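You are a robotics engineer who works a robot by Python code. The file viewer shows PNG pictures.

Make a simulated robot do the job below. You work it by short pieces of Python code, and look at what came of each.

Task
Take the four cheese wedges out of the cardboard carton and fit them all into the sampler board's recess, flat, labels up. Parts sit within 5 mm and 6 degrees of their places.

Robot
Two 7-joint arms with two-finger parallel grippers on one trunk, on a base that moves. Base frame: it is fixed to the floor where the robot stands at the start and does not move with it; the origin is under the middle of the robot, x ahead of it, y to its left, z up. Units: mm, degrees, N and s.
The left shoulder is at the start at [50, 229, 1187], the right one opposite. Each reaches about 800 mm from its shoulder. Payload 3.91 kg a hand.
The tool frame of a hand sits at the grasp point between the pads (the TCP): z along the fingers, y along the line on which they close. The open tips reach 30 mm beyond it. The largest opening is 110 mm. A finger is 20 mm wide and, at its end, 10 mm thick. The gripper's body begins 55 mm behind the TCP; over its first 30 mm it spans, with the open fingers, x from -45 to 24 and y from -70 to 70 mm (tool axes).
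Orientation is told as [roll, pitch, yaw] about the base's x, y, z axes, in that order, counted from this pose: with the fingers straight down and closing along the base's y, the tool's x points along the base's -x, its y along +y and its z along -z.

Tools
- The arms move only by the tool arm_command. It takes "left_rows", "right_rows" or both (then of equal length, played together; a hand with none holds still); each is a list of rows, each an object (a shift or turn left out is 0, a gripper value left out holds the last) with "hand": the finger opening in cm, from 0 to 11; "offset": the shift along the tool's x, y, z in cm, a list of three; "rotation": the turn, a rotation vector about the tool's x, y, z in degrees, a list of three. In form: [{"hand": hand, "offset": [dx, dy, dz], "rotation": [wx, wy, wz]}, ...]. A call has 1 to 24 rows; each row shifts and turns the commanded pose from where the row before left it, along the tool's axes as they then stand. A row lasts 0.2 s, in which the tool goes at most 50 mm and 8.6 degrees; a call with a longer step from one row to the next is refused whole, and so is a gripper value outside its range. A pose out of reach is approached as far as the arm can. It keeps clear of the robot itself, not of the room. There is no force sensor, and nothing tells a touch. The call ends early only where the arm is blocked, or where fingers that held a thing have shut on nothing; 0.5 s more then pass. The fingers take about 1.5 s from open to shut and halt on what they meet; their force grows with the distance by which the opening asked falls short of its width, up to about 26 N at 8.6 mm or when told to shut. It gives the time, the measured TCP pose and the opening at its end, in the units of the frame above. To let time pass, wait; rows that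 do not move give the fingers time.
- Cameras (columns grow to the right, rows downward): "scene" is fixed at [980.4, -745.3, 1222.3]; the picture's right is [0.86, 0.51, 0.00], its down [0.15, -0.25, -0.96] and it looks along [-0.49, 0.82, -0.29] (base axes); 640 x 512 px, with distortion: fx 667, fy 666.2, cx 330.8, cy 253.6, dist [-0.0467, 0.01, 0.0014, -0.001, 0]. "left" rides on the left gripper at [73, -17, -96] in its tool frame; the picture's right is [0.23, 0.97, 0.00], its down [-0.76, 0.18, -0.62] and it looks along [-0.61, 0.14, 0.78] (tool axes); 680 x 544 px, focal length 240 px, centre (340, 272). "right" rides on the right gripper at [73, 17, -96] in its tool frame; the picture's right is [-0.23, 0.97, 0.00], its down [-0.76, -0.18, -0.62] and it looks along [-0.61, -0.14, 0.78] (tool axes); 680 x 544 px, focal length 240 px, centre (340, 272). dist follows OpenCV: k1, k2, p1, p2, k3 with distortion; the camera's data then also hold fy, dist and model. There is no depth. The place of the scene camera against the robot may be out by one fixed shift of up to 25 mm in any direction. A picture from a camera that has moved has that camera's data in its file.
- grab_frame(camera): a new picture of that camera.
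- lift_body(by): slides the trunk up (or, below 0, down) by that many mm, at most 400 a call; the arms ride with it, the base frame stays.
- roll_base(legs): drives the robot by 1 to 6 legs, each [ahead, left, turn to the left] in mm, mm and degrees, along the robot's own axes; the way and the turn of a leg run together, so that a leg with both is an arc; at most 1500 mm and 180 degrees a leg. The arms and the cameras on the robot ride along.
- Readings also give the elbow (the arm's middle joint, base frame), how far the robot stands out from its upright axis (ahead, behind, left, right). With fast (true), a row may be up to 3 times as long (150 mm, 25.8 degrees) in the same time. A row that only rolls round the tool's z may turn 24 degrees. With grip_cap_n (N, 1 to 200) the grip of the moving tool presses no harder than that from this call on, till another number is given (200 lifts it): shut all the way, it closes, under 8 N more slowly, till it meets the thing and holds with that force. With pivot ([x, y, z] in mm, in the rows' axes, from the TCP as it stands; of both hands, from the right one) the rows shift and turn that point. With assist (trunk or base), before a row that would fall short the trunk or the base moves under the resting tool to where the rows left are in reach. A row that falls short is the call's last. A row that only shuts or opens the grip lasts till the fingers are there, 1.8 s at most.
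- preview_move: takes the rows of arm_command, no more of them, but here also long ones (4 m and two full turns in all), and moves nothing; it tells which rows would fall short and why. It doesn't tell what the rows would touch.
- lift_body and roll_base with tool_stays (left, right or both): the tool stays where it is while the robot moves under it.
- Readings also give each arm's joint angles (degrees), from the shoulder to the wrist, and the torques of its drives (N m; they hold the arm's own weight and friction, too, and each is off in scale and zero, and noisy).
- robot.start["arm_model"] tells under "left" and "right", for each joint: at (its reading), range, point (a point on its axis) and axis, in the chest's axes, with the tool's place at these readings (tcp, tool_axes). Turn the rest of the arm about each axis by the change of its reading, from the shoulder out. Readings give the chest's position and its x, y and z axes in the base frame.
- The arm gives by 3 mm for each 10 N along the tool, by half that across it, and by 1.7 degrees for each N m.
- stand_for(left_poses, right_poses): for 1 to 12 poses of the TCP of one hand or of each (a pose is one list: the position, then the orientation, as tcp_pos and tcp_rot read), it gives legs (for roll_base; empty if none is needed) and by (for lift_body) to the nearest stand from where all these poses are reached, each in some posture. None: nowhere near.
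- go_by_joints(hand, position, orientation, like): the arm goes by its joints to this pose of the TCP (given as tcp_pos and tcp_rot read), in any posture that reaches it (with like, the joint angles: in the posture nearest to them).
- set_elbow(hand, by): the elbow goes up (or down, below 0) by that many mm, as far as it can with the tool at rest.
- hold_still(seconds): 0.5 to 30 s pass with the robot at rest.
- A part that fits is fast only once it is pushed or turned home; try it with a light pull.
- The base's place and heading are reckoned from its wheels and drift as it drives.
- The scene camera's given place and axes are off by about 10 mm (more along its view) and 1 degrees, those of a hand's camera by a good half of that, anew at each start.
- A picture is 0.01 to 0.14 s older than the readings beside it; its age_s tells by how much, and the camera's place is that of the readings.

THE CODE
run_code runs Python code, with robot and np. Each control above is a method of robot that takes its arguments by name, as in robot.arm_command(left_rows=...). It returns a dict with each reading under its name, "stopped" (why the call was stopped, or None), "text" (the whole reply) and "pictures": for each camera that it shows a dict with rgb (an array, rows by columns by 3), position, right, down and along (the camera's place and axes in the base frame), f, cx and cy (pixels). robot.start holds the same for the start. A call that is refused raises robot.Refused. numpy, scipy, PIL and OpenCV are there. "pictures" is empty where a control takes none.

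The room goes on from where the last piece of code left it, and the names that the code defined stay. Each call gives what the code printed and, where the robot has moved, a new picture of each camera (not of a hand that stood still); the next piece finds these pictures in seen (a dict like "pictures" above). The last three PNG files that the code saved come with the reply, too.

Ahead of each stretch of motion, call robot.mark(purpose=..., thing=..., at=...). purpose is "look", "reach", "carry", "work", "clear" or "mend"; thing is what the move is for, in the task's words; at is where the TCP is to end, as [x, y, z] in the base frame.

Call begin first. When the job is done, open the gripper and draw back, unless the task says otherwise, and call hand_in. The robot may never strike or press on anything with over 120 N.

Request:
begin()

```text
The code runs in /workdir/runs/start0.
time: 0.0
left_tcp_pos: [489.8, 179.1, 1148.5]
left_tcp_rot: [0.0, 0.0, 0.1]
left_gripper_width: 110.1
left_joint angles: [118.5, 35.8, -104.2, 87.6, -67.3, 94.1, -130.2]
left_joint torques: [12.9, -1.54, 5.78, -2.72, 0.13, 0.03, -0.05]
left_elbow: [281.4, 395.9, 1306.4]
right_tcp_pos: [379.4, -173.0, 1149.9]
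right_tcp_rot: [0.0, 0.0, 0.1]
right_gripper_width: 110.1
right_joint angles: [92.7, 43.2, -63.1, 113.9, -75.6, 115.2, -105.6]
right_joint torques: [10.48, 0.23, 5.48, -1.58, -0.07, -0.09, 0.01]
right_elbow: [287.7, -426.0, 1207.8]
trunk travel left (down, up): [-407.0, 96.0]
robot x, y, heading: [-0.2, -0.6, 0.3]
stands out: [538.0, 295.0, 464.0, 497.0]
chest position: [-0.1, 0.3, 1187.0]
chest axes: [[1.0, 0.0, 0.0], [0.0, 1.0, 0.0], [0.0, 0.0, 1.0]]
at 0 s; pictures: scene, right, left
```

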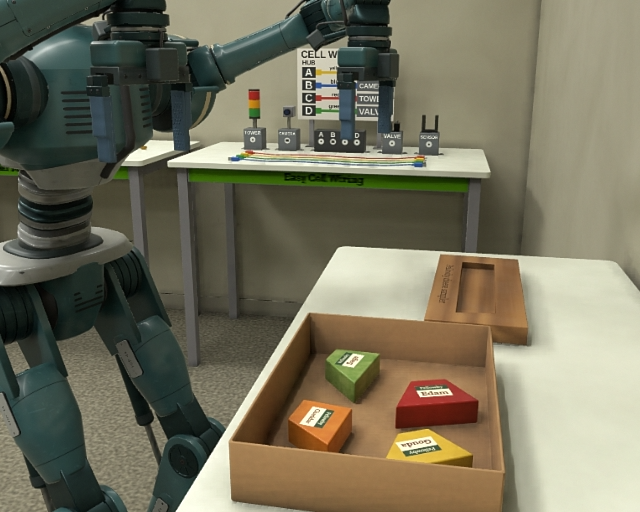

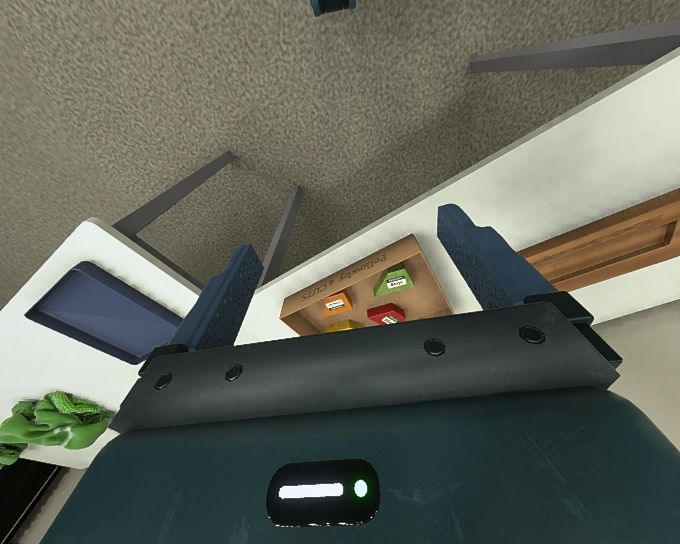

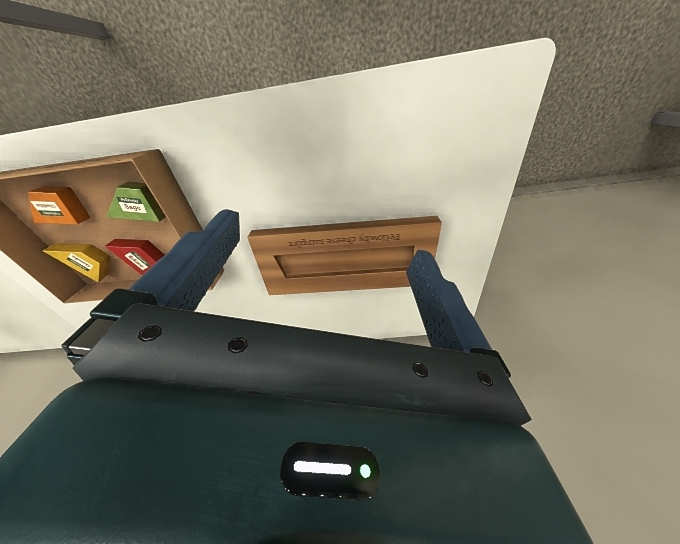

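```python
import cv2, pickle, os
from PIL import Image
print(robot.start.keys())
for k,v in robot.start['pictures'].items():
    print(k,{a:(b if a!='rgb' else b.shape) for a,b in v.items()})
print(robot.start['arm_model'])
P0=robot.start['pictures']
def crop(p,box,s,name):
    im=Image.fromarray(p['rgb'] if isinstance(p,dict) else p).crop(box)
    im=im.resize((int(im.width*s),int(im.height*s)),Image.BICUBIC); im.save(name)
crop(P0['scene'],(220,300,520,512),4,'a.png')
crop(P0['scene'],(400,235,560,365),7,'b.png')
crop(P0['left'],(0,130,460,320),3,'c.png')
```

```text
dict_keys(['stopped', 'text', 'time', 'left_tcp_pos', 'left_tcp_rot', 'left_gripper_width', 'left_joint angles', 'left_joint torques', 'left_elbow', 'right_tcp_pos', 'right_tcp_rot', 'right_gripper_width', 'right_joint angles', 'right_joint torques', 'right_elbow', 'trunk travel left (down, up)', 'robot x, y, heading', 'stands out', 'chest position', 'chest axes', 'pictures', 'arm_model'])
scene {'position': array([ 980.4, -745.3, 1222.3]), 'right': array([0.8588, 0.5123, 0.    ]), 'down': array([ 0.1463, -0.2453, -0.9584]), 'along': array([-0.491 ,  0.823 , -0.2856]), 'f': 667.0, 'cx': 330.8, 'cy': 253.6, 'fy': 666.2, 'dist': array([-0.0467,  0.01  ,  0.0014, -0.001 ,  0.    ]), 'model': 'radial', 'age_s': 0.038, 'rgb': (512, 640, 3)}
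right {'position': array([ 306.4, -157.4, 1245.8]), 'right': array([0.2277, 0.9737, 0.0017]), 'down': array([ 0.7614, -0.1791,  0.6231]), 'along': array([ 0.607 , -0.1405, -0.7822]), 'f': 239.9, 'cx': 340.0, 'cy': 272.0, 'age_s': 0.051, 'rgb': (544, 680, 3)}
left {'position': array([ 419. ,  161.4, 1242.8]), 'right': array([-0.2271,  0.9739, -0.0015]), 'down': array([0.7617, 0.1786, 0.6228]), 'along': array([ 0.6068,  0.1402, -0.7824]), 'f': 239.9, 'cx': 340.0, 'cy': 272.0, 'age_s': 0.047, 'rgb': (544, 680, 3)}
{'left': {'at': [118.54, 35.83, -104.2, 87.62, -67.32, 94.09, -130.19], 'range': [[-66.0, 170.0], [-23.0, 147.0], [-147.0, 147.0], [2.0, 144.0], [-164.0, 164.0], [-115.0, 115.0], [-172.0, 172.0]], 'point': [[50.0, 164.6, 0.0], [50.0, 229.0, 0.0], [116.2, 283.4, 36.0], [283.1, 394.7, 121.2], [358.7, 334.0, 135.8], [490.3, 178.8, 150.4], [490.3, 178.8, 95.4]], 'axis': [[0.0, -1.0, 0.0], [-0.4778, 0.0, 0.8785], [-0.7122, -0.5853, -0.3874], [0.3371, 0.1989, -0.9202], [-0.6448, 0.761, -0.0718], [0.7629, 0.6465, 0.0003], [-0.0005, 0.0002, 1.0]], 'slides': [False, False, False, False, False, False, False], 'tcp': [490.4, 178.7, -39.6], 'tool_axes': [[-1.0, -0.0015, -0.0005], [-0.0015, 1.0, -0.0002], [0.0005, -0.0002, -1.0]]}, 'right': {'at': [92.68, 43.21, -63.07, 113.91, -75.55, 115.16, -105.58], 'range': [[-66.0, 170.0], [-23.0, 147.0], [-147.0, 147.0], [2.0, 144.0], [-164.0, 164.0], [-115.0, 115.0], [-172.0, 172.0]], 'point': [[50.0, -164.6, 0.0], [50.0, -229.0, 0.0], [117.7, -292.7, 3.2], [287.5, -428.3, 20.2], [328.9, -351.8, 65.6], [378.5, -174.1, 152.5], [378.5, -174.0, 97.5]], 'axis': [[0.0, -1.0, 0.0], [0.0467, 0.0, -0.9989], [0.728, -0.6847, 0.034], [-0.3514, -0.3301, 0.8761], [0.243, 0.8715, 0.4259], [-0.9632, 0.2688, -0.0003], [0.0005, 0.0007, -1.0]], 'slides':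 [False, False, False, False, False, False, False], 'tcp': [378.6, -173.9, -37.5], 'tool_axes': [[-1.0, 0.0001, -0.0005], [0.0001, 1.0, 0.0007], [0.0005, 0.0007, -1.0]]}}
at 0 s; pictures: a.png, b.png, c.png
```

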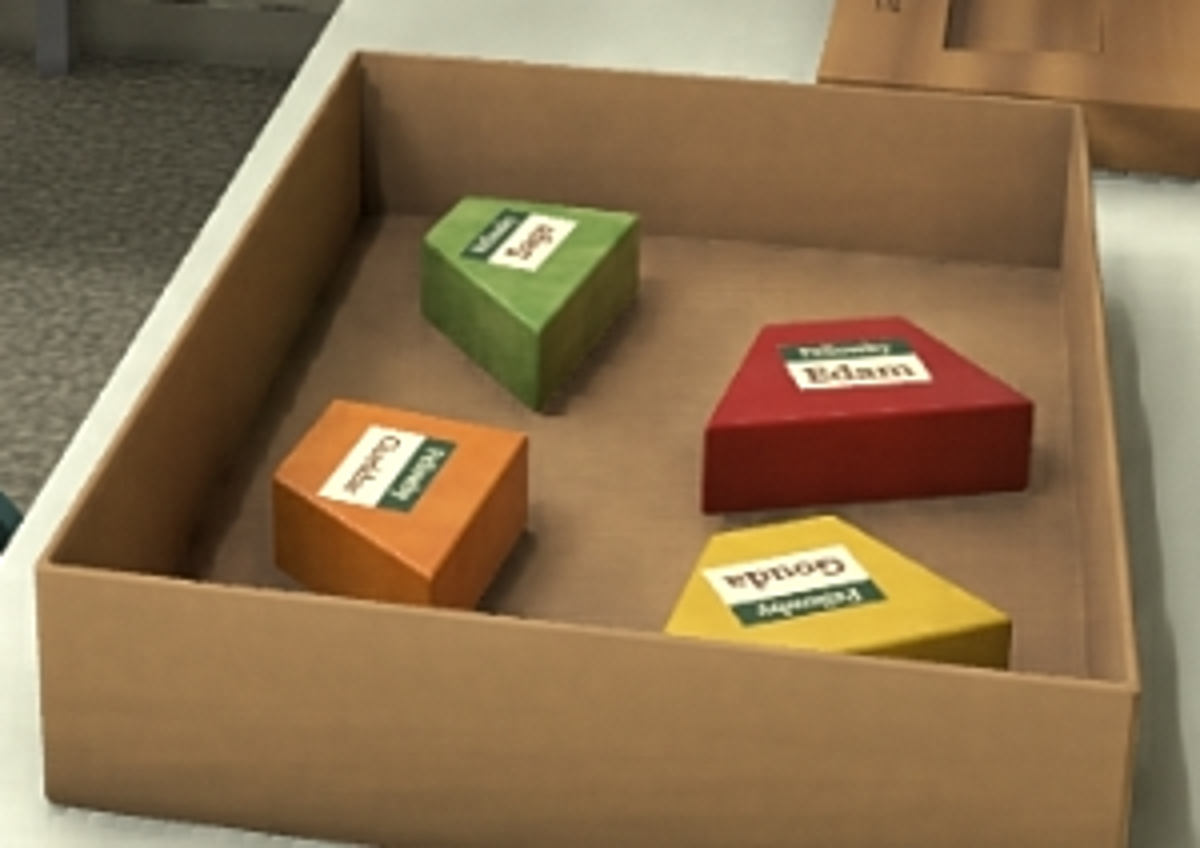

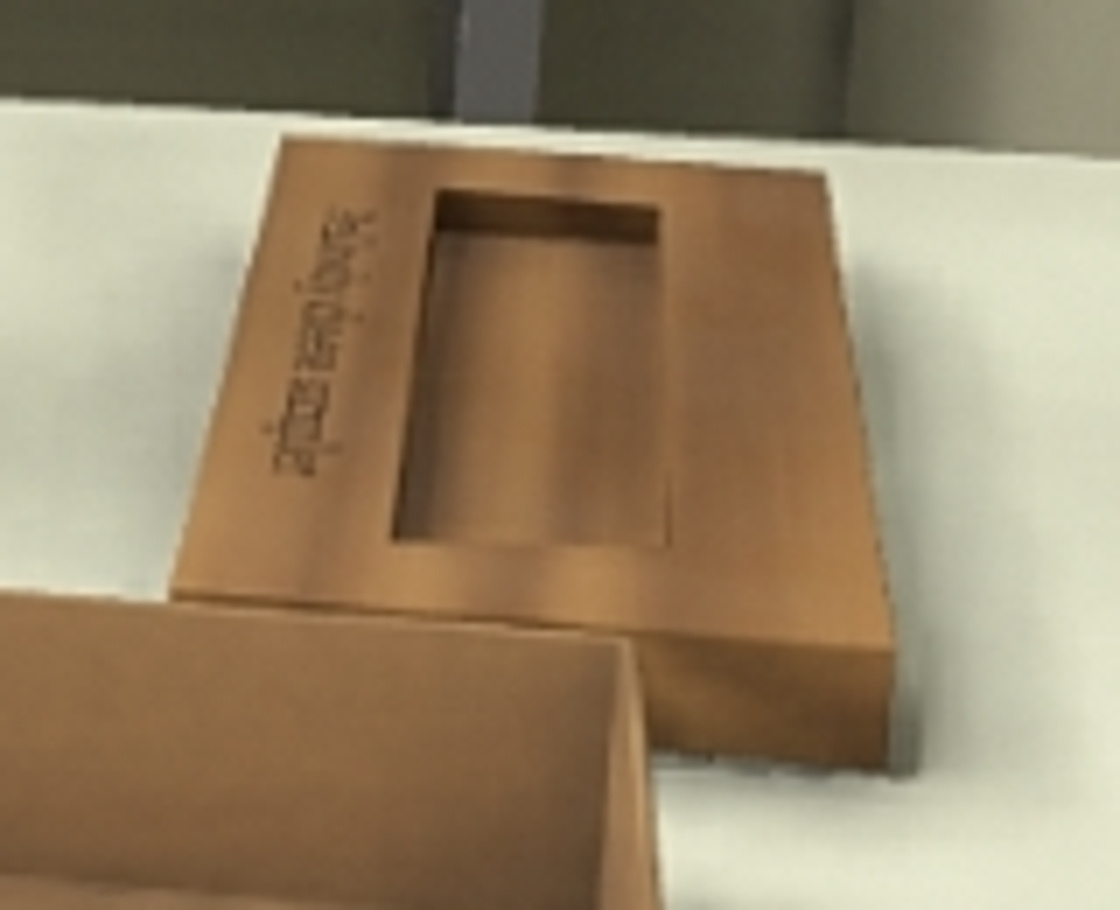

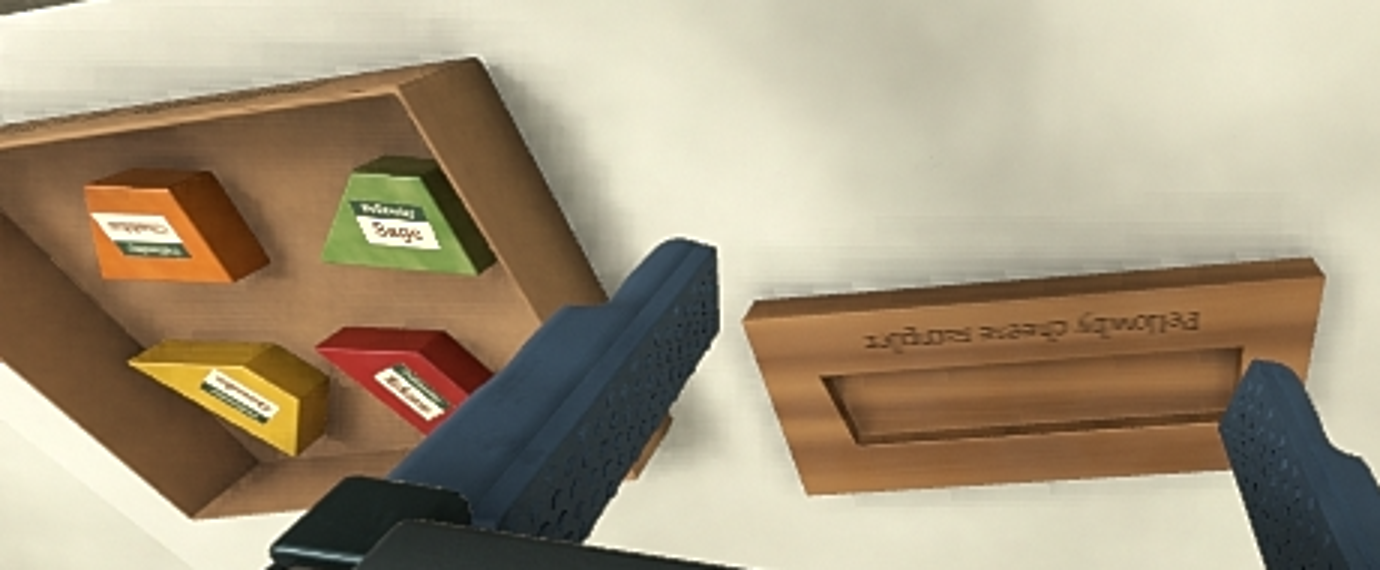

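```python
from PIL import ImageDraw
def gcrop(p,box,s,name,step=10,pts=None,lines=None):
    rgb=p['rgb'] if isinstance(p,dict) else p
    im=Image.fromarray(rgb).crop(box)
    im=im.resize((int(im.width*s),int(im.height*s)),Image.BICUBIC)
    d=ImageDraw.Draw(im)
    x0,y0,x1,y1=box
    # pixel index coordinates: pixel centre = integer
    if step:
        for x in range((x0//step+1)*step,x1,step):
            X=(x-x0+.5)*s; d.line([(X,0),(X,8)],fill=(0,0,255)); d.text((X+2,8),str(x),fill=(0,0,255))
        for y in range((y0//step+1)*step,y1,step):
            Y=(y-y0+.5)*s; d.line([(0,Y),(8,Y)],fill=(0,0,255)); d.text((10,Y-5),str(y),fill=(0,0,255))
    if lines is not None:
        for L in lines:
            q=[((u-x0+.5)*s,(v-y0+.5)*s) for u,v in L]
            d.line(q,fill=(0,255,255),width=1)
    if pts is not None:
        for u,v in pts:
            X=(u-x0+.5)*s;Y=(v-y0+.5)*s
            d.ellipse([X-2,Y-2,X+2,Y+2],outline=(255,0,255))
    im.save(name)
gcrop(P0['left'],(0,140,200,315),6,'a.png')
gcrop(P0['left'],(235,200,455,310),6,'b.png')
gcrop(P0['right'],(270,220,470,345),6,'c.png')
```

```text
at 0 s; pictures: a.png, b.png, c.png
```

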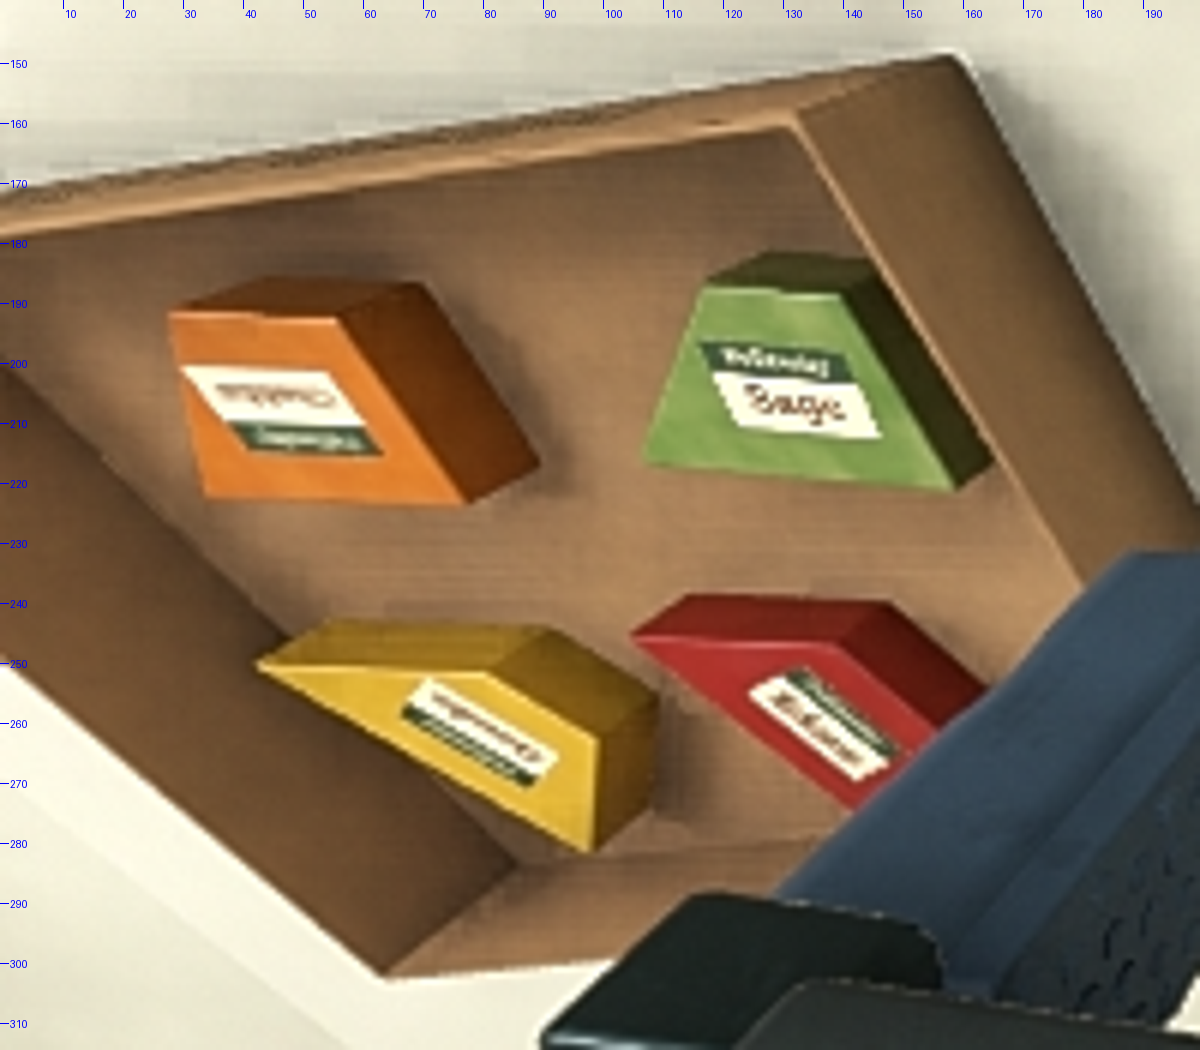

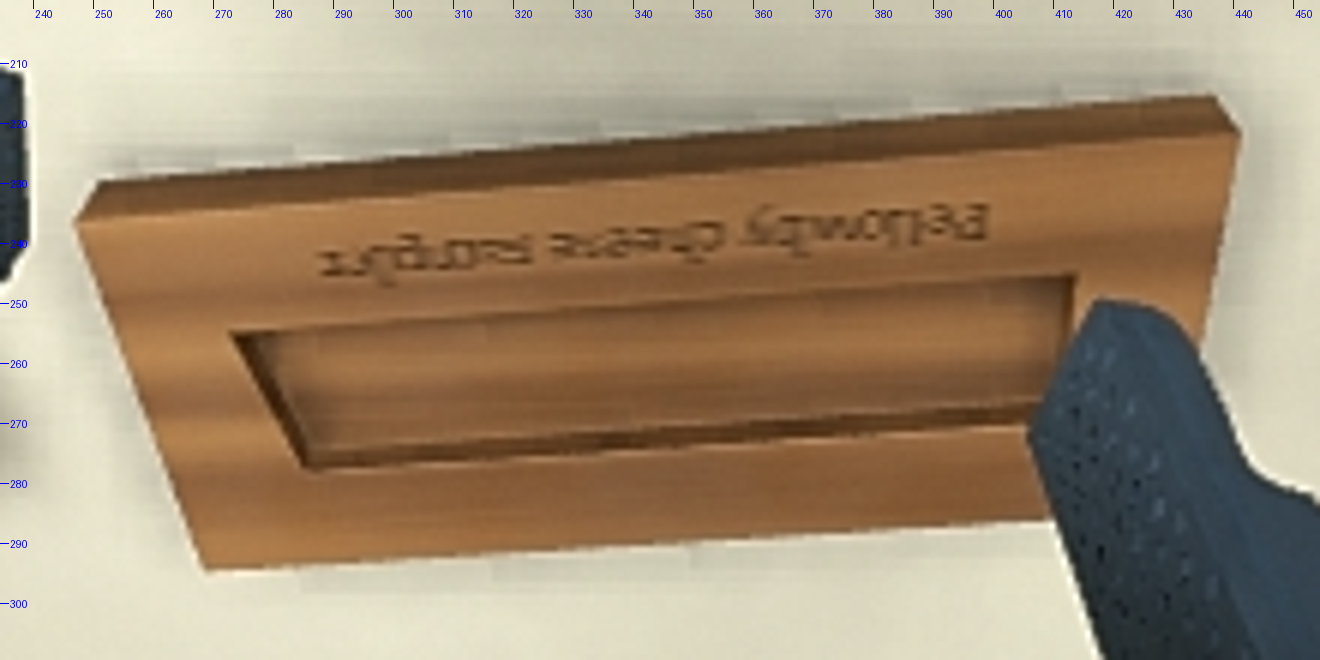

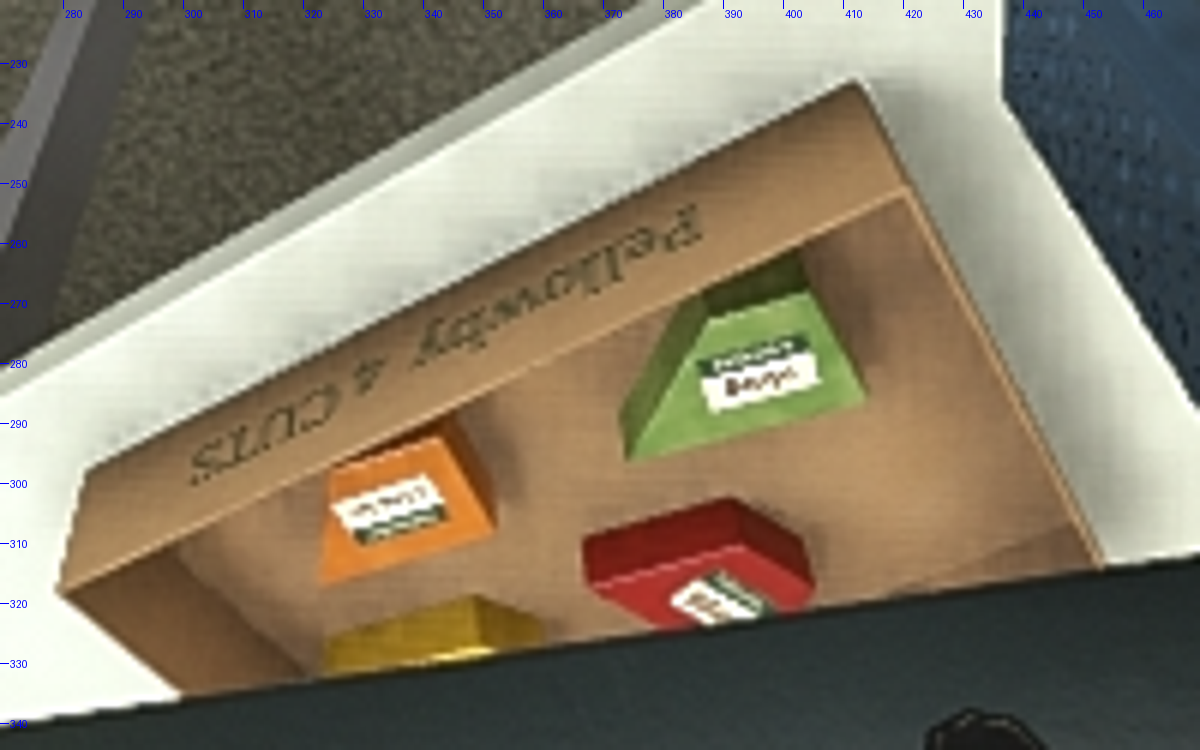

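```python
frames=[robot.grab_frame(camera='scene') for i in range(6)]
print(frames[0].keys())
S=[f['pictures']['scene']['rgb'].astype(float) for f in frames]
Sav=np.mean(S,0).round().astype(np.uint8)
gcrop(Sav,(280,340,490,475),6,'a.png')
gcrop(Sav,(415,245,545,355),9,'b.png')
gcrop(Sav,(220,300,520,512),4,'c.png')
```

```text
dict_keys(['stopped', 'text', 'taken', 'pictures'])
at 0 s; pictures: a.png, b.png, c.png
```

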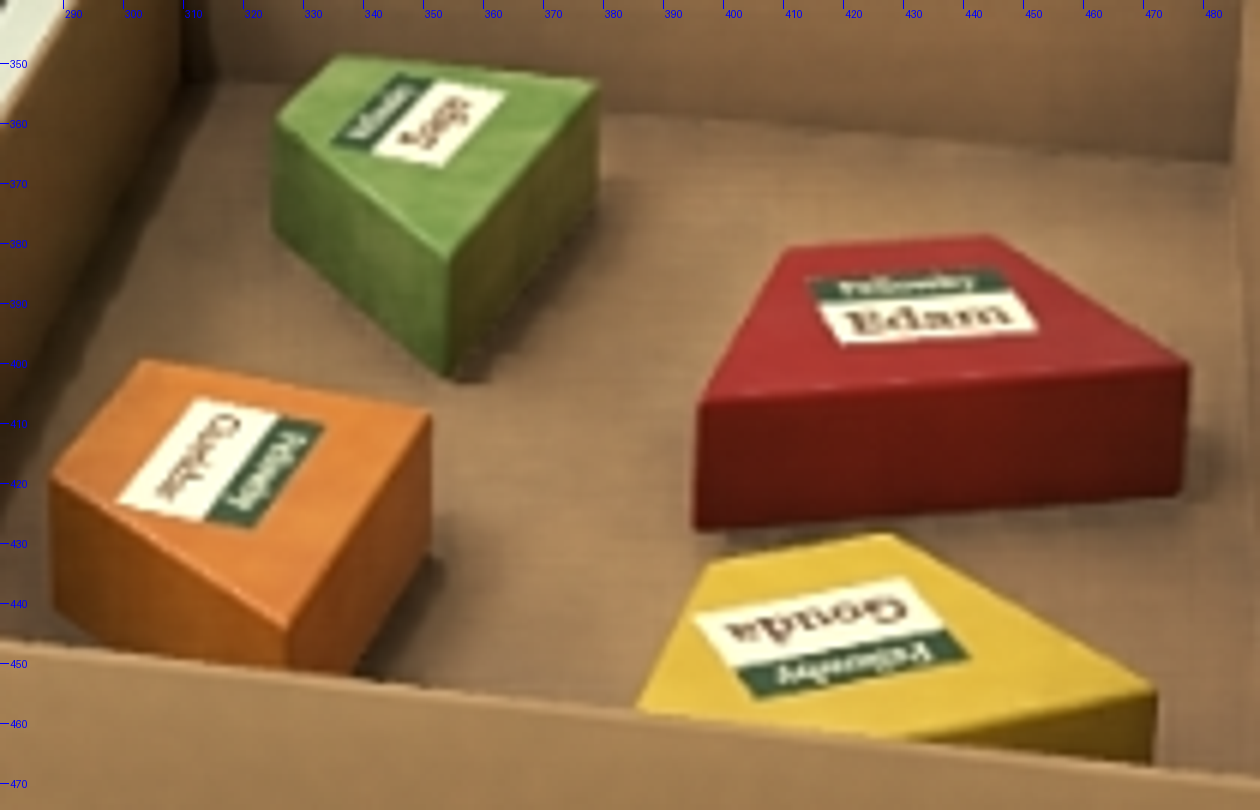

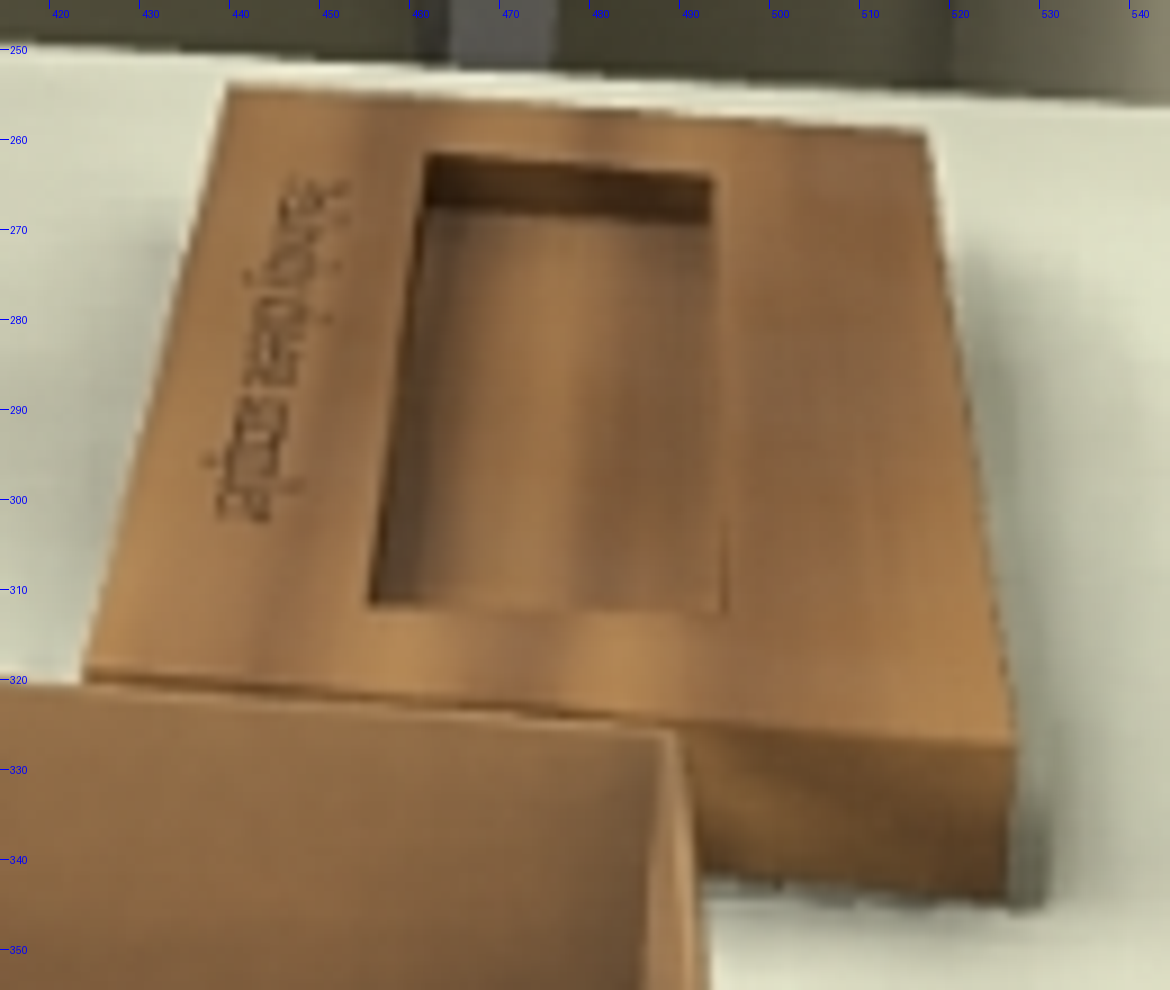

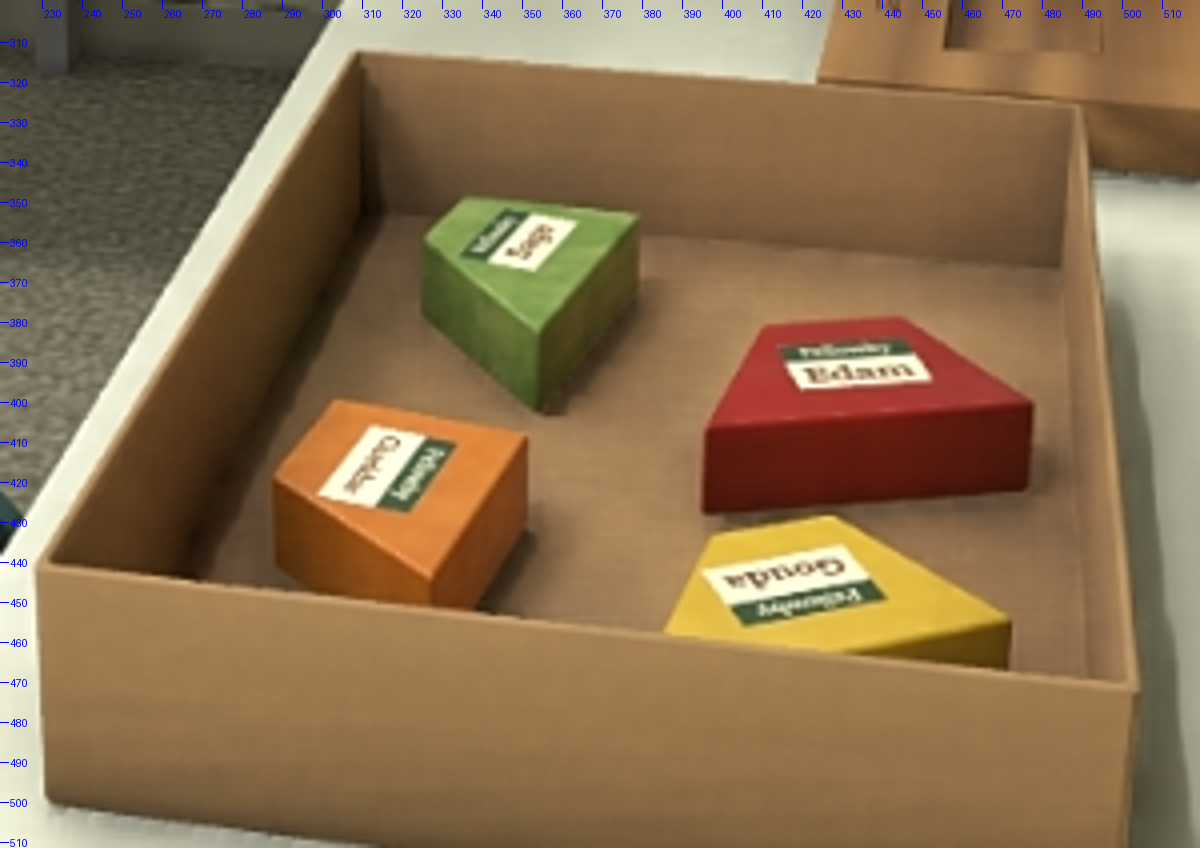

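```python
from scipy.spatial.transform import Rotation as Rot
from scipy.optimize import least_squares
np.set_printoptions(precision=1,suppress=True,linewidth=160)
def camR(p):
    M=np.array([p['right'],p['down'],p['along']]).T
    U,_,Vt=np.linalg.svd(M); return U@Vt
def corr(p,e):
    # e: translation (cam axes) mm, rotvec (cam axes) deg
    R=camR(p); q=dict(p)
    q['position']=p['position']+R@e[:3]
    R2=R@Rot.from_rotvec(np.radians(e[3:6])).as_matrix()
    q['right'],q['down'],q['along']=R2.T
    return q
OFF=0.5
def proj(p,X):
    X=np.atleast_2d(X); c=(X-p['position'])@np.array([p['right'],p['down'],p['along']]).T
    x=c[:,0]/c[:,2];y=c[:,1]/c[:,2]
    if 'dist' in p:
        k1,k2,p1,p2,k3=p['dist']; r2=x*x+y*y; k=1+k1*r2+k2*r2*r2
        x,y=x*k+2*p1*x*y+p2*(r2+2*x*x), y*k+p1*(r2+2*y*y)+2*p2*x*y
    return np.c_[p['f']*x+p['cx']-OFF,p.get('fy',p['f'])*y+p['cy']-OFF]
def ray(p,uv):
    uv=np.atleast_2d(np.array(uv,float))
    x=(uv[:,0]+OFF-p['cx'])/p['f'];y=(uv[:,1]+OFF-p['cy'])/p.get('fy',p['f'])
    if 'dist' in p:
        q=cv2.undistortPoints(np.c_[x,y].reshape(-1,1,2),np.eye(3),np.array(p['dist'])).reshape(-1,2);x,y=q.T
    return np.c_[x,y,np.ones(len(x))]@np.array([p['right'],p['down'],p['along']])
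def onz(p,uv,z):
    d=ray(p,uv); t=(z-p['position'][2])/d[:,2]; return p['position']+d*t[:,None]
def cv(d,o,s): return {k:(o[0]+v[0]/s-.5,o[1]+v[1]/s-.5) for k,v in d.items()}
obsS={**cv(dict(G1=(275,117),G2=(336,54),G3=(600,81),G4=(447,256),G1b=(272,230),G4b=(447,380),O1=(50,472),O2=(143,358),O3=(432,412),O4=(287,628),O1b=(52,606),O3b=(432,545),R1=(786,247),R2=(993,235),R3=(1189,364),R4=(697,405),R4b=(694,531),R3b=(1182,493),Y1=(708,564),Y2=(890,533),Y3=(1158,688)),(280,340),6),
 **cv(dict(C1=(358,52),C2=(1081,104),C3=(1139,690),C4=(38,565),C4b=(47,800)),(220,300),4),
 **cv(dict(B1=(83,668),B2=(228,85),B3=(927,132),B4=(1018,745),B4b=(1008,902),E1=(367,606),E2=(425,153),E3=(716,177),E4=(728,612),E2b=(426,205),E3b=(713,226)),(415,245),9)}
obsL={**cv(dict(O1=(167,313),O2=(338,319),O3=(470,505),O4=(205,497),O2b=(420,283),O3b=(541,463),G1=(703,287),G2=(840,293),G3=(957,491),G4=(641,463),G1b=(770,252),Y4=(254,664),Y1=(487,673),Y2=(598,740),Y3=(593,854),Y4b=(330,620),Y1b=(550,627),Y2b=(658,694),R4=(630,635),R1=(836,645),R4b=(690,595),R1b=(890,601),C1=(793,120),C3=(383,978),C1b=(955,53)),(0,140),6),
 **cv(dict(B1=(76,222),B2=(1241,131),B4=(204,572),B1b=(99,182),B2b=(1216,95),E1=(229,332),E2=(1077,274),E4=(305,470)),(235,200),6)}
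obsR=cv(dict(G1=(708,318),G2=(808,290),G3=(868,398),G4=(626,461),O2=(440,432),O3=(494,535),O4=(320,584),R4=(587,583),R1=(738,545),R2=(815,593),C1=(907,188),C4=(58,594),C1b=(857,79),C4b=(87,470)),(270,220),6)
names=[a+str(i) for a in 'GORYCBE' for i in (1,2,3,4)]
def pt(n,xy,z):
    zt,zw,zc,zb,ze,zf=z
    b=n.endswith('b'); k=n[0]
    zz={'C':(zc,zt),'B':(zb,zt),'E':(zb,ze)}.get(k,(zw,zf))[b]
    return np.r_[xy[names.index(n[:2])],zz]
def res(v):
    xy=v[:56].reshape(-1,2); z=v[56:62]; E=v[62:].reshape(3,6); r=[]
    for cam,o,e in zip(('scene','left','right'),(obsS,obsL,obsR),E):
        p=corr(P0[cam],e)
        r.append(((proj(p,[pt(n,xy,z) for n in o])-np.array(list(o.values())))/0.4).ravel())
    r.append(E[0]/[15,15,20,1,1,1]);r.append(E[1]/[3,3,4,.5,.5,.5]);r.append(E[2]/[3,3,4,.5,.5,.5])
    return np.concatenate(r)
xy0=np.array([onz(P0['left'],obsL[n],880)[0,:2] if n in obsL else onz(P0['scene'],obsS[n],880)[0,:2] for n in names])
s=least_squares(res,np.r_[xy0.ravel(),850,880,900,880,870,853,np.zeros(18)],loss='soft_l1')
v0=s.x; xy=v0[:56].reshape(-1,2)
print('z',v0[56:62]);print(v0[62:].reshape(3,6).round(2).tolist());print(np.sqrt(np.mean(s.fun**2)))
def shape(q):
    L=[np.linalg.norm(q[(i+1)%4]-q[i]) for i in range(4)]
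    D=[np.degrees(np.arctan2(*(q[(i+1)%4]-q[i])[::-1])) for i in range(4)]
    A=[np.degrees(np.arccos(np.dot(q[i-1]-q[i],q[(i+1)%4]-q[i])/L[i]/L[i-1])) for i in range(4)]
    return np.array(L),np.array(D),np.array(A)
for i,k in enumerate('GORYCBE'):
    q=xy[4*i:4*i+4]; print(k,q.round(1).tolist(),'\n   ',*shape(q))
```

```text
z [862.1 890.5 920.  887.4 877.1 865.8]
[[-1.08, -4.54, -5.02, 0.42, 0.19, -0.07], [1.12, -1.82, -2.2, -0.32, -0.53, 0.07], [-0.03, 1.96, 3.18, -0.37, -0.09, -0.07]]
0.6247910938256104
G [[611.5, -135.3], [606.6, -103.1], [658.2, -87.1], [668.6, -169.0]] 
    [32.6 54.  82.5 66.4] [ 98.6  17.2 -82.7 149.5] [129.1  98.6  80.1  52.2]
O [[649.5, -269.5], [641.6, -229.0], [693.7, -220.2], [706.5, -289.2]] 
    [41.3 52.8 70.2 60.2] [101.1   9.5 -79.5 160.9] [120.1  88.5  90.9  60.4]
R [[720.1, -134.4], [751.0, -110.2], [798.4, -139.2], [730.4, -193.3]] 
    [39.3 55.5 86.9 59.8] [  38.   -31.5 -141.5   99.9] [118.1 110.5  70.   61.4]
Y [[754.0, -239.7], [774.9, -216.8], [826.6, -236.8], [766.6, -306.4]] 
    [31.1 55.5 91.8 67.9] [  47.7  -21.2 -130.8  100.8] [126.9 111.1  70.5  51.5]
C [[552.7, -79.7], [766.1, -5.8], [869.8, -292.9], [656.7, -367.7]] 
    [225.9 305.3 225.8 306.2] [  19.1  -70.1 -160.7  109.9] [89.2 90.8 89.5 90.5]
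B [[657.4, 50.8], [557.3, 361.2], [689.6, 401.9], [789.5, 92.6]] 
    [326.1 138.3 325.  138.5] [ 107.9   17.1  -72.1 -162.4] [90.3 89.2 90.8 89.7]
E [[685.9, 96.1], [609.1, 335.8], [662.5, 350.7], [735.5, 123.0]] 
    [251.7  55.5 239.1  56.4] [ 107.8   15.6  -72.2 -151.6] [ 79.4  87.8  92.2 100.6]
at 0 s; pictures: none, as the robot has not moved
```

```python
E0=v0[62:].reshape(3,6)
cS,cL,cR=[corr(P0[c],e) for c,e in zip(('scene','left','right'),E0)]
th=np.radians(17.8); UV=np.array([[np.cos(th),np.sin(th)],[-np.sin(th),np.cos(th)]])
for nm,c,uv,z in [('edge L',cL,[(0,135),(300,81),(545,38)],862),('edge R',cR,[(270,286),(387,220),(679,60)],862),('legs floor R',cR,[(472,66),(299,187),(232,154),(333,14)],0),('leg L',cL,[(107,32),(653,120)],0),('wheel',cR,[(333,14)],80),('other table',cR,[(93,217),(200,293),(0,310)],862)]:
    X=onz(c,uv,z); print(nm,X[:,:2].round().tolist(),'uv',(X[:,:2]@UV.T).round().tolist())
picks={'G':(634,-116,98),'Y':(784,-246,48.5),'R':(752,-143,38.3),'O':(671,-244,100.8)}
places={'G':(703,132),'Y':(683,194),'R':(664,255),'O':(643,318)}
poses=[[x,y,908,0,0,a] for x,y,a in picks.values()]+[[x,y,920,0,0,-72.2] for x,y in places.values()]
print(robot.stand_for(right_poses=poses)['text'])
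print(robot.stand_for(left_poses=poses)['text'])
gcrop(Sav,(60,0,420,180),3.5,'a.png')
gcrop(Sav,(0,200,260,512),3,'b.png')
```

```text
edge L [[583.0, -296.0], [430.0, 111.0], [330.0, 379.0]] uv [[465.0, -460.0], [444.0, -25.0], [430.0, 260.0]]
edge R [[615.0, -384.0], [517.0, -122.0], [386.0, 241.0]] uv [[469.0, -553.0], [455.0, -274.0], [441.0, 112.0]]
legs floor R [[393.0, 358.0], [691.0, -464.0], [468.0, -723.0], [132.0, -141.0]] uv [[484.0, 221.0], [516.0, -653.0], [225.0, -832.0], [82.0, -174.0]]
leg L [[478.0, -719.0], [254.0, 1520.0]] uv [[235.0, -830.0], [707.0, 1370.0]]
wheel [[143.0, -142.0]] uv [[93.0, -179.0]]
other table [[395.0, -617.0], [600.0, -543.0], [542.0, -1034.0]] uv [[188.0, -708.0], [405.0, -700.0], [200.0, -1150.0]]
legs: [[150.0, 0.0, 0.0], [0.0, 0.0, 60.0]]
by: 0.0
legs: [[300.0, -300.0, 0.0]]
by: 0.0
at 0 s; pictures: scene, a.png, b.png
```

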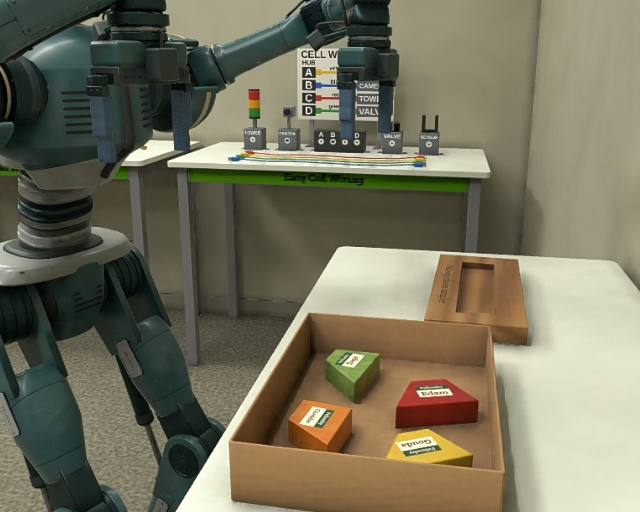

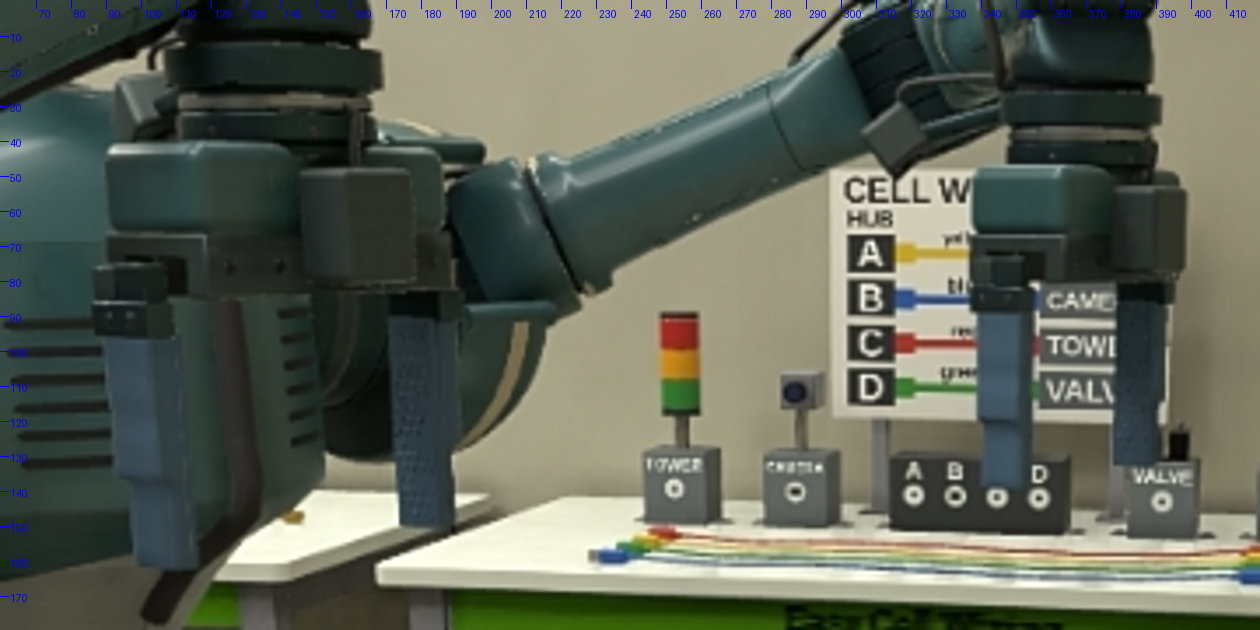

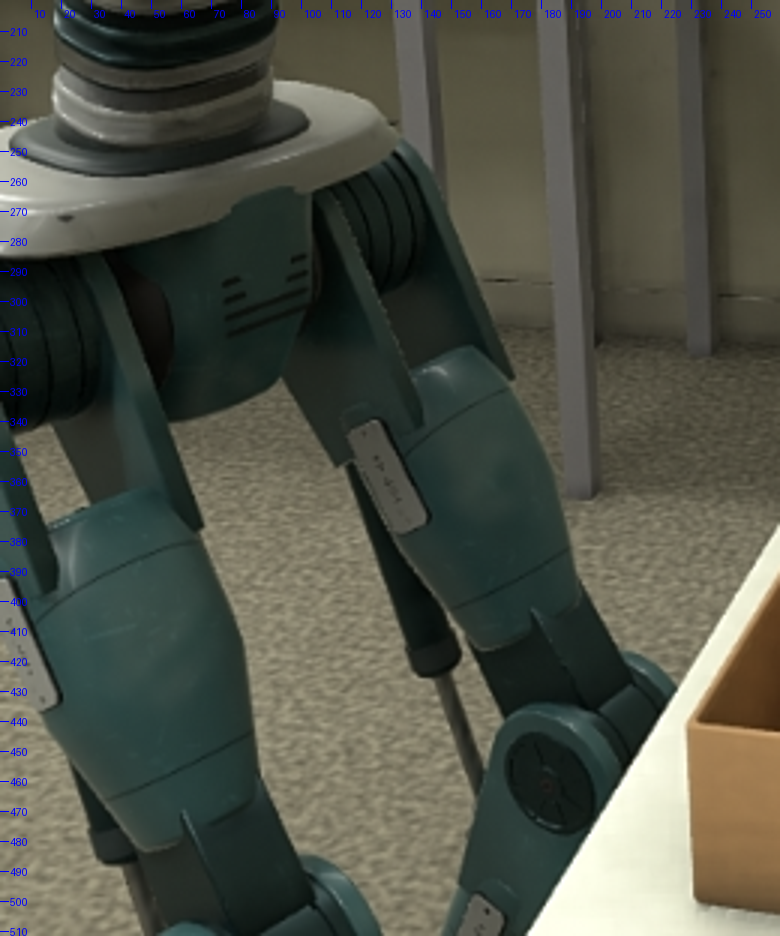

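```python
AM=robot.start['arm_model']
def fk(q,side='right',full=False):
    m=AM[side]; R=np.eye(3); t=np.zeros(3); pts=[]
    for i in range(7):
        a=np.array(m['axis'][i]);a=a/np.linalg.norm(a); p=np.array(m['point'][i])
        pts.append(R@p+t)
        Ri=Rot.from_rotvec(a*np.radians(q[i]-m['at'][i])).as_matrix()
        t=t+R@(p-Ri@p); R=R@Ri
    o=(R@np.array(m['tcp'])+t, R@np.array(m['tool_axes']).T)
    return o+(np.array(pts),) if full else o
R0=np.diag([-1.,1,-1])
def toolR(rpy): return Rot.from_euler('xyz',rpy,degrees=True).as_matrix()@R0
def Rz(a): return Rot.from_euler('z',a,degrees=True).as_matrix()
def ik(p,R,q0,side='right'):
    rg=np.array(AM[side]['range']).copy(); rg[6]=[-720,720]
    def f(q):
        a,b=fk(q,side); return np.r_[a-p,300*Rot.from_matrix(b@R.T).as_rotvec(),0.02*(q-q0)[:6]]
    s=least_squares(f,np.clip(q0,rg[:,0]+1,rg[:,1]-1),bounds=(rg[:,0],rg[:,1]))
    q=s.x; q[6]=(q[6]+180)%360-180
    return q,np.linalg.norm(s.fun[:6])
seq=[('G',634,-116,278),('Gp',703,132,107.8),('Y',784,-246,48.5),('Yp',683,194,107.8),('R',752,-143,218.3),('Rp',664,255,107.8),('O',671,-244,100.8),('Op',643,318,107.8)]
for bx,by,bh in [(200,80,35),(200,120,25),(170,60,45)]:
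    print('stand',bx,by,bh,'uv',UV@[bx,by],'shoulder',Rz(bh)@[50,-229,0]+[bx,by,0],'left hand',Rz(bh)@[490,179,0]+[bx,by,0],'lknee',Rz(bh)@[220,190,0]+[bx,by,0],'rhip uv',UV@(Rz(bh)@[100,-200,0]+[bx,by,0])[:2])
    for n,x,y,a in seq:
        p=Rz(-bh)@(np.array([x-bx,y-by,915-1187.])); q,e=ik(p,toolR([0,0,a-bh]),np.array([85,30,-60,70,-60,80,0.]))
        pts=fk(q,full=True)[2]
        print('  ',n,q,round(e,1),'reach',np.linalg.norm(pts[5]-pts[1]).round(),'elbow',pts[3])
```

```text
stand 200 80 35 uv [214.9  15. ] shoulder [372.3 -78.9   0. ] left hand [498.7 507.7   0. ] lknee [271.2 361.8   0. ] rhip uv [ 369.6 -146.5]
   G [  63.2  105.7  -86.8  133.7 -101.    68.8  -32.7] 0.0 reach 277.0 elbow [  -7.1 -532.9   30.1]
   Gp [  73.7   54.   -84.3  105.6 -101.2   85.3  158.8] 0.0 reach 401.0 elbow [ 241.1 -468.   -53.8]
   Y [ 64.1 100.9 -84.4  92.2 -85.8  70.1 157.3] 0.0 reach 452.0 elbow [  15.6 -537.2   18.9]
   Yp [  76.8   42.9  -87.4  100.3 -100.7   85.4  164.8] 0.0 reach 422.0 elbow [ 284.5 -425.5  -54.2]
   R [ 64.4  95.9 -81.8 107.3 -92.8  72.7   8.7] 0.0 reach 394.0 elbow [  40.2 -539.4    7.9]
   Rp [ 79.3  31.7 -90.2  92.5 -99.4  84.7 168.4] 0.0 reach 451.0 elbow [ 319.5 -374.9  -50.9]
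   O [ 64.8 118.2 -92.  117.4 -90.6  63.  113.3] 0.0 reach 351.0 elbow [ -67.  -511.7   54.2]
   Op [ 81.3  19.7 -92.4  81.8 -97.4  83.6 169.9] 0.0 reach 487.0 elbow [ 345.1 -314.7  -46. ]
stand 200 120 25 uv [227.1  53.1] shoulder [342.1 -66.4   0. ] left hand [568.4 489.3   0. ] lknee [319.1 385.2   0. ] rhip uv [ 351.4 -132.8]
   G [ 63.5  95.2 -82.5 127.2 -99.8  73.6 -39.4] 0.0 reach 307.0 elbow [  43.8 -539.6    6. ]
   Gp [  76.2   45.6  -86.6  100.7 -100.7   85.4  152.5] 0.0 reach 420.0 elbow [ 274.9 -436.4  -54.2]
   Y [ 65.7  86.8 -79.2  82.8 -89.6  76.4 152.3] 0.0 reach 484.0 elbow [  85.1 -537.5  -11.7]
   Yp [  78.5   35.   -89.5   96.3 -100.    85.   158.9] 0.0 reach 437.0 elbow [ 310.1 -390.7  -52.5]
   R [ 66.2  83.4 -78.9  99.4 -94.8  78.1   3. ] 0.0 reach 425.0 elbow [ 102.1 -534.7  -18.7]
   Rp [ 80.5  24.1 -91.9  89.3 -98.6  84.2 162.9] 0.0 reach 462.0 elbow [ 337.  -337.5  -48.7]
   O [ 64.3 105.4 -85.8 110.  -90.7  68.4 109.2] 0.0 reach 383.0 elbow [  -6.5 -533.2   28.8]
   Op [ 82.   12.3 -93.8  79.4 -96.7  83.2 164.9] 0.0 reach 495.0 elbow [ 354.  -275.7  -44.2]
stand 170 60 45 uv [180.2   5.2] shoulder [367.3 -66.6   0. ] left hand [389.9 533.1   0. ] lknee [191.2 349.9   0. ] rhip uv [ 360.6 -127. ]
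   G [ 64.  116.4 -91.4 132.3 -98.7  64.  -35.2] 0.0 reach 283.0 elbow [ -58.  -515.6   52.1]
   Gp [  70.4   65.8  -80.9  106.1 -100.1   83.7  157.5] 0.0 reach 399.0 elbow [ 187.9 -503.6  -45.8]
   Y [ 64.5 110.  -90.3  89.6 -80.5  65.9 154. ] 0.0 reach 461.0 elbow [ -29.  -527.1   37.6]
   Yp [  73.9   54.8  -83.8  101.4 -100.5   85.   163.7] 0.0 reach 417.0 elbow [ 237.7 -471.1  -52. ]
   R [ 64.3 106.2 -86.3 105.6 -88.7  67.9   6.1] 0.0 reach 401.0 elbow [ -10.  -532.3   30.3]
   Rp [ 77.1  43.8 -86.8  94.1 -99.7  84.9 167.6] 0.0 reach 445.0 elbow [ 281.9 -429.1  -52.1]
   O [ 65.3 127.3 -97.1 115.1 -87.2  59.5 110.3] 0.0 reach 361.0 elbow [-107.3 -487.7   69.6]
   Op [ 79.8  32.  -89.6  84.  -98.1  84.1 169.6] 0.0 reach 480.0 elbow [ 319.3 -376.2  -48.5]
at 0 s; pictures: none, as the robot has not moved
```

```python
def rows_from(poses,hands=None):
    rows=[]
    for i in range(1,len(poses)):
        (p0,Ra),(p1,Rb)=poses[i-1],poses[i]
        r={'offset':(Ra.T@(p1-p0)/10).tolist(),'rotation':np.degrees(Rot.from_matrix(Ra.T@Rb).as_rotvec()).tolist()}
        if hands is not None and hands[i-1] is not None: r['hand']=float(hands[i-1])/10
        rows.append(r)
    return rows
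bx,by,bh=140,130,30
def rel(x,y,z,a): return (Rz(-bh)@np.array([x-bx,y-by,z*1.]),a-bh)
def prev(way):
    W=[(np.array(robot.start['right_tcp_pos']),0.)]+[rel(*w) for w in way]; P=[]
    P=[(W[0][0],toolR([0,0,0]))]
    for (p0,a0),(p1,a1) in zip(W,W[1:]):
        n=int(abs(a1-a0)//90)+1
        for k in range(1,n+1): P.append((p0+(p1-p0)*k/n,toolR([0,0,a0+(a1-a0)*k/n])))
    r=robot.preview_move(right_rows=rows_from(P)); print(len(P)-1,r['text'])
prev([(671,-244,1000,-79),(671,-244,908,-79),(671,-244,990,-79),(643,318,990,-72),(643,318,920,-72),(643,318,990,-72),(752,-143,990,-141.7),(752,-143,908,-141.7),(752,-143,990,-141.7),(664,255,990,-252.2),(664,255,920,-252.2)])
prev([(784,-246,990,-131.5),(784,-246,908,-131.5),(784,-246,990,-131.5),(683,194,990,-72),(683,194,920,-72),(683,194,990,-72),(634,-116,990,-82),(634,-116,908,-82),(634,-116,990,-82),(703,132,990,-252.2),(703,132,920,-252.2)])
prev([(634,-116,990,-262),(634,-116,908,-262),(634,-116,990,-262),(703,132,990,-72.2),(703,132,920,-72.2)])
prev([(752,-143,990,38.3),(752,-143,908,38.3)])
for n,x,y,a in seq:
    p=Rz(-bh)@(np.array([x-bx,y-by,915-1187.])); q,e=ik(p,toolR([0,0,a-bh]),np.array([93,43,-63,100,-75,100,0.]));print(n,q,round(e,1),fk(q,full=True)[2][3])
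```

```text
13 every row is in reach
13 every row is in reach
10 every row is in reach
2 right hand would fall short: row 1, 2 (row 1: joint 7 at its end (1 is at the shoulder); short by 66.0 mm and 2.0 degrees; another posture of the arm reaches the last pose; with assist the robot looks for a place from which the rows are in reach)
G [ 71.5  97.8 -89.4 116.8 -95.9  73.1 -48.1] 0.0 [  28.8 -538.9    7.4]
Gp [  73.    51.8  -81.1   93.  -100.7   86.   143. ] 0.0 [ 249.3 -460.3  -57.6]
Y [ 69.2  84.2 -82.6  66.1 -86.5  77.  142.9] 0.0 [  98.7 -535.5  -15.7]
Yp [  74.5   42.3  -82.6   90.  -101.4   87.   149.5] 0.0 [ 284.7 -422.8  -62.2]
R [ 69.9  83.9 -82.6  86.4 -91.3  77.3  -5.8] 0.0 [ 100.3 -535.2  -15.6]
Rp [  76.1   32.1  -84.1   84.2 -101.5   87.2  154. ] 0.0 [ 315.7 -377.   -63.6]
O [ 74.2 104.5 -93.3  97.7 -88.5  71.1 102. ] 0.0 [  -6.4 -534.2   14.8]
Op [  77.6   21.   -85.7   75.7 -101.2   87.   156.8] 0.0 [ 340.  -321.3  -62.3]
at 0 s; pictures: scene
```

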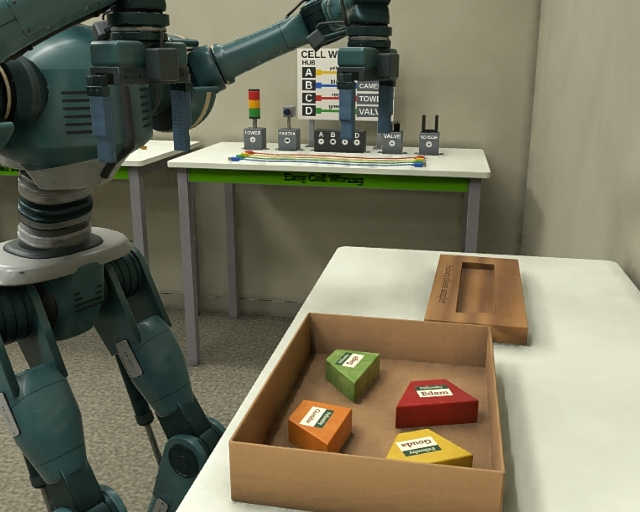

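```python
robot.mark(purpose='reach',thing='cheese wedges in the cardboard carton',at=[555,170,1150])
r=robot.roll_base(legs=[[171,90,30]]); print(r['text']); last=r
```

```text
time: 2.2
left_tcp_pos: [479.4, 522.7, 1147.9]
left_tcp_rot: [0.0, 0.0, 29.3]
left_gripper_width: 110.1
left_joint angles: [118.5, 35.8, -104.2, 87.6, -67.3, 94.1, -130.2]
left_joint torques: [13.41, -1.18, 5.82, -2.76, 0.09, -0.07, -0.05]
left_elbow: [194.5, 610.4, 1306.9]
right_tcp_pos: [553.5, 158.9, 1149.7]
right_tcp_rot: [0.0, -0.1, 29.4]
right_gripper_width: 110.1
right_joint angles: [92.7, 43.2, -63.1, 113.9, -75.6, 115.2, -105.6]
right_joint torques: [10.04, 0.42, 5.47, -1.66, -0.06, -0.1, 0.0]
right_elbow: [599.8, -103.4, 1208.9]
trunk travel left (down, up): [-407.0, 96.0]
robot x, y, heading: [135.5, 126.2, 29.2]
stands out: [539.0, 295.0, 464.0, 497.0]
chest position: [138.9, 127.8, 1187.5]
chest axes: [[0.8723, 0.489, -0.0004], [-0.489, 0.8723, -0.0003], [0.0002, 0.0004, 1.0]]
at 2 s; pictures: scene, right, left
```

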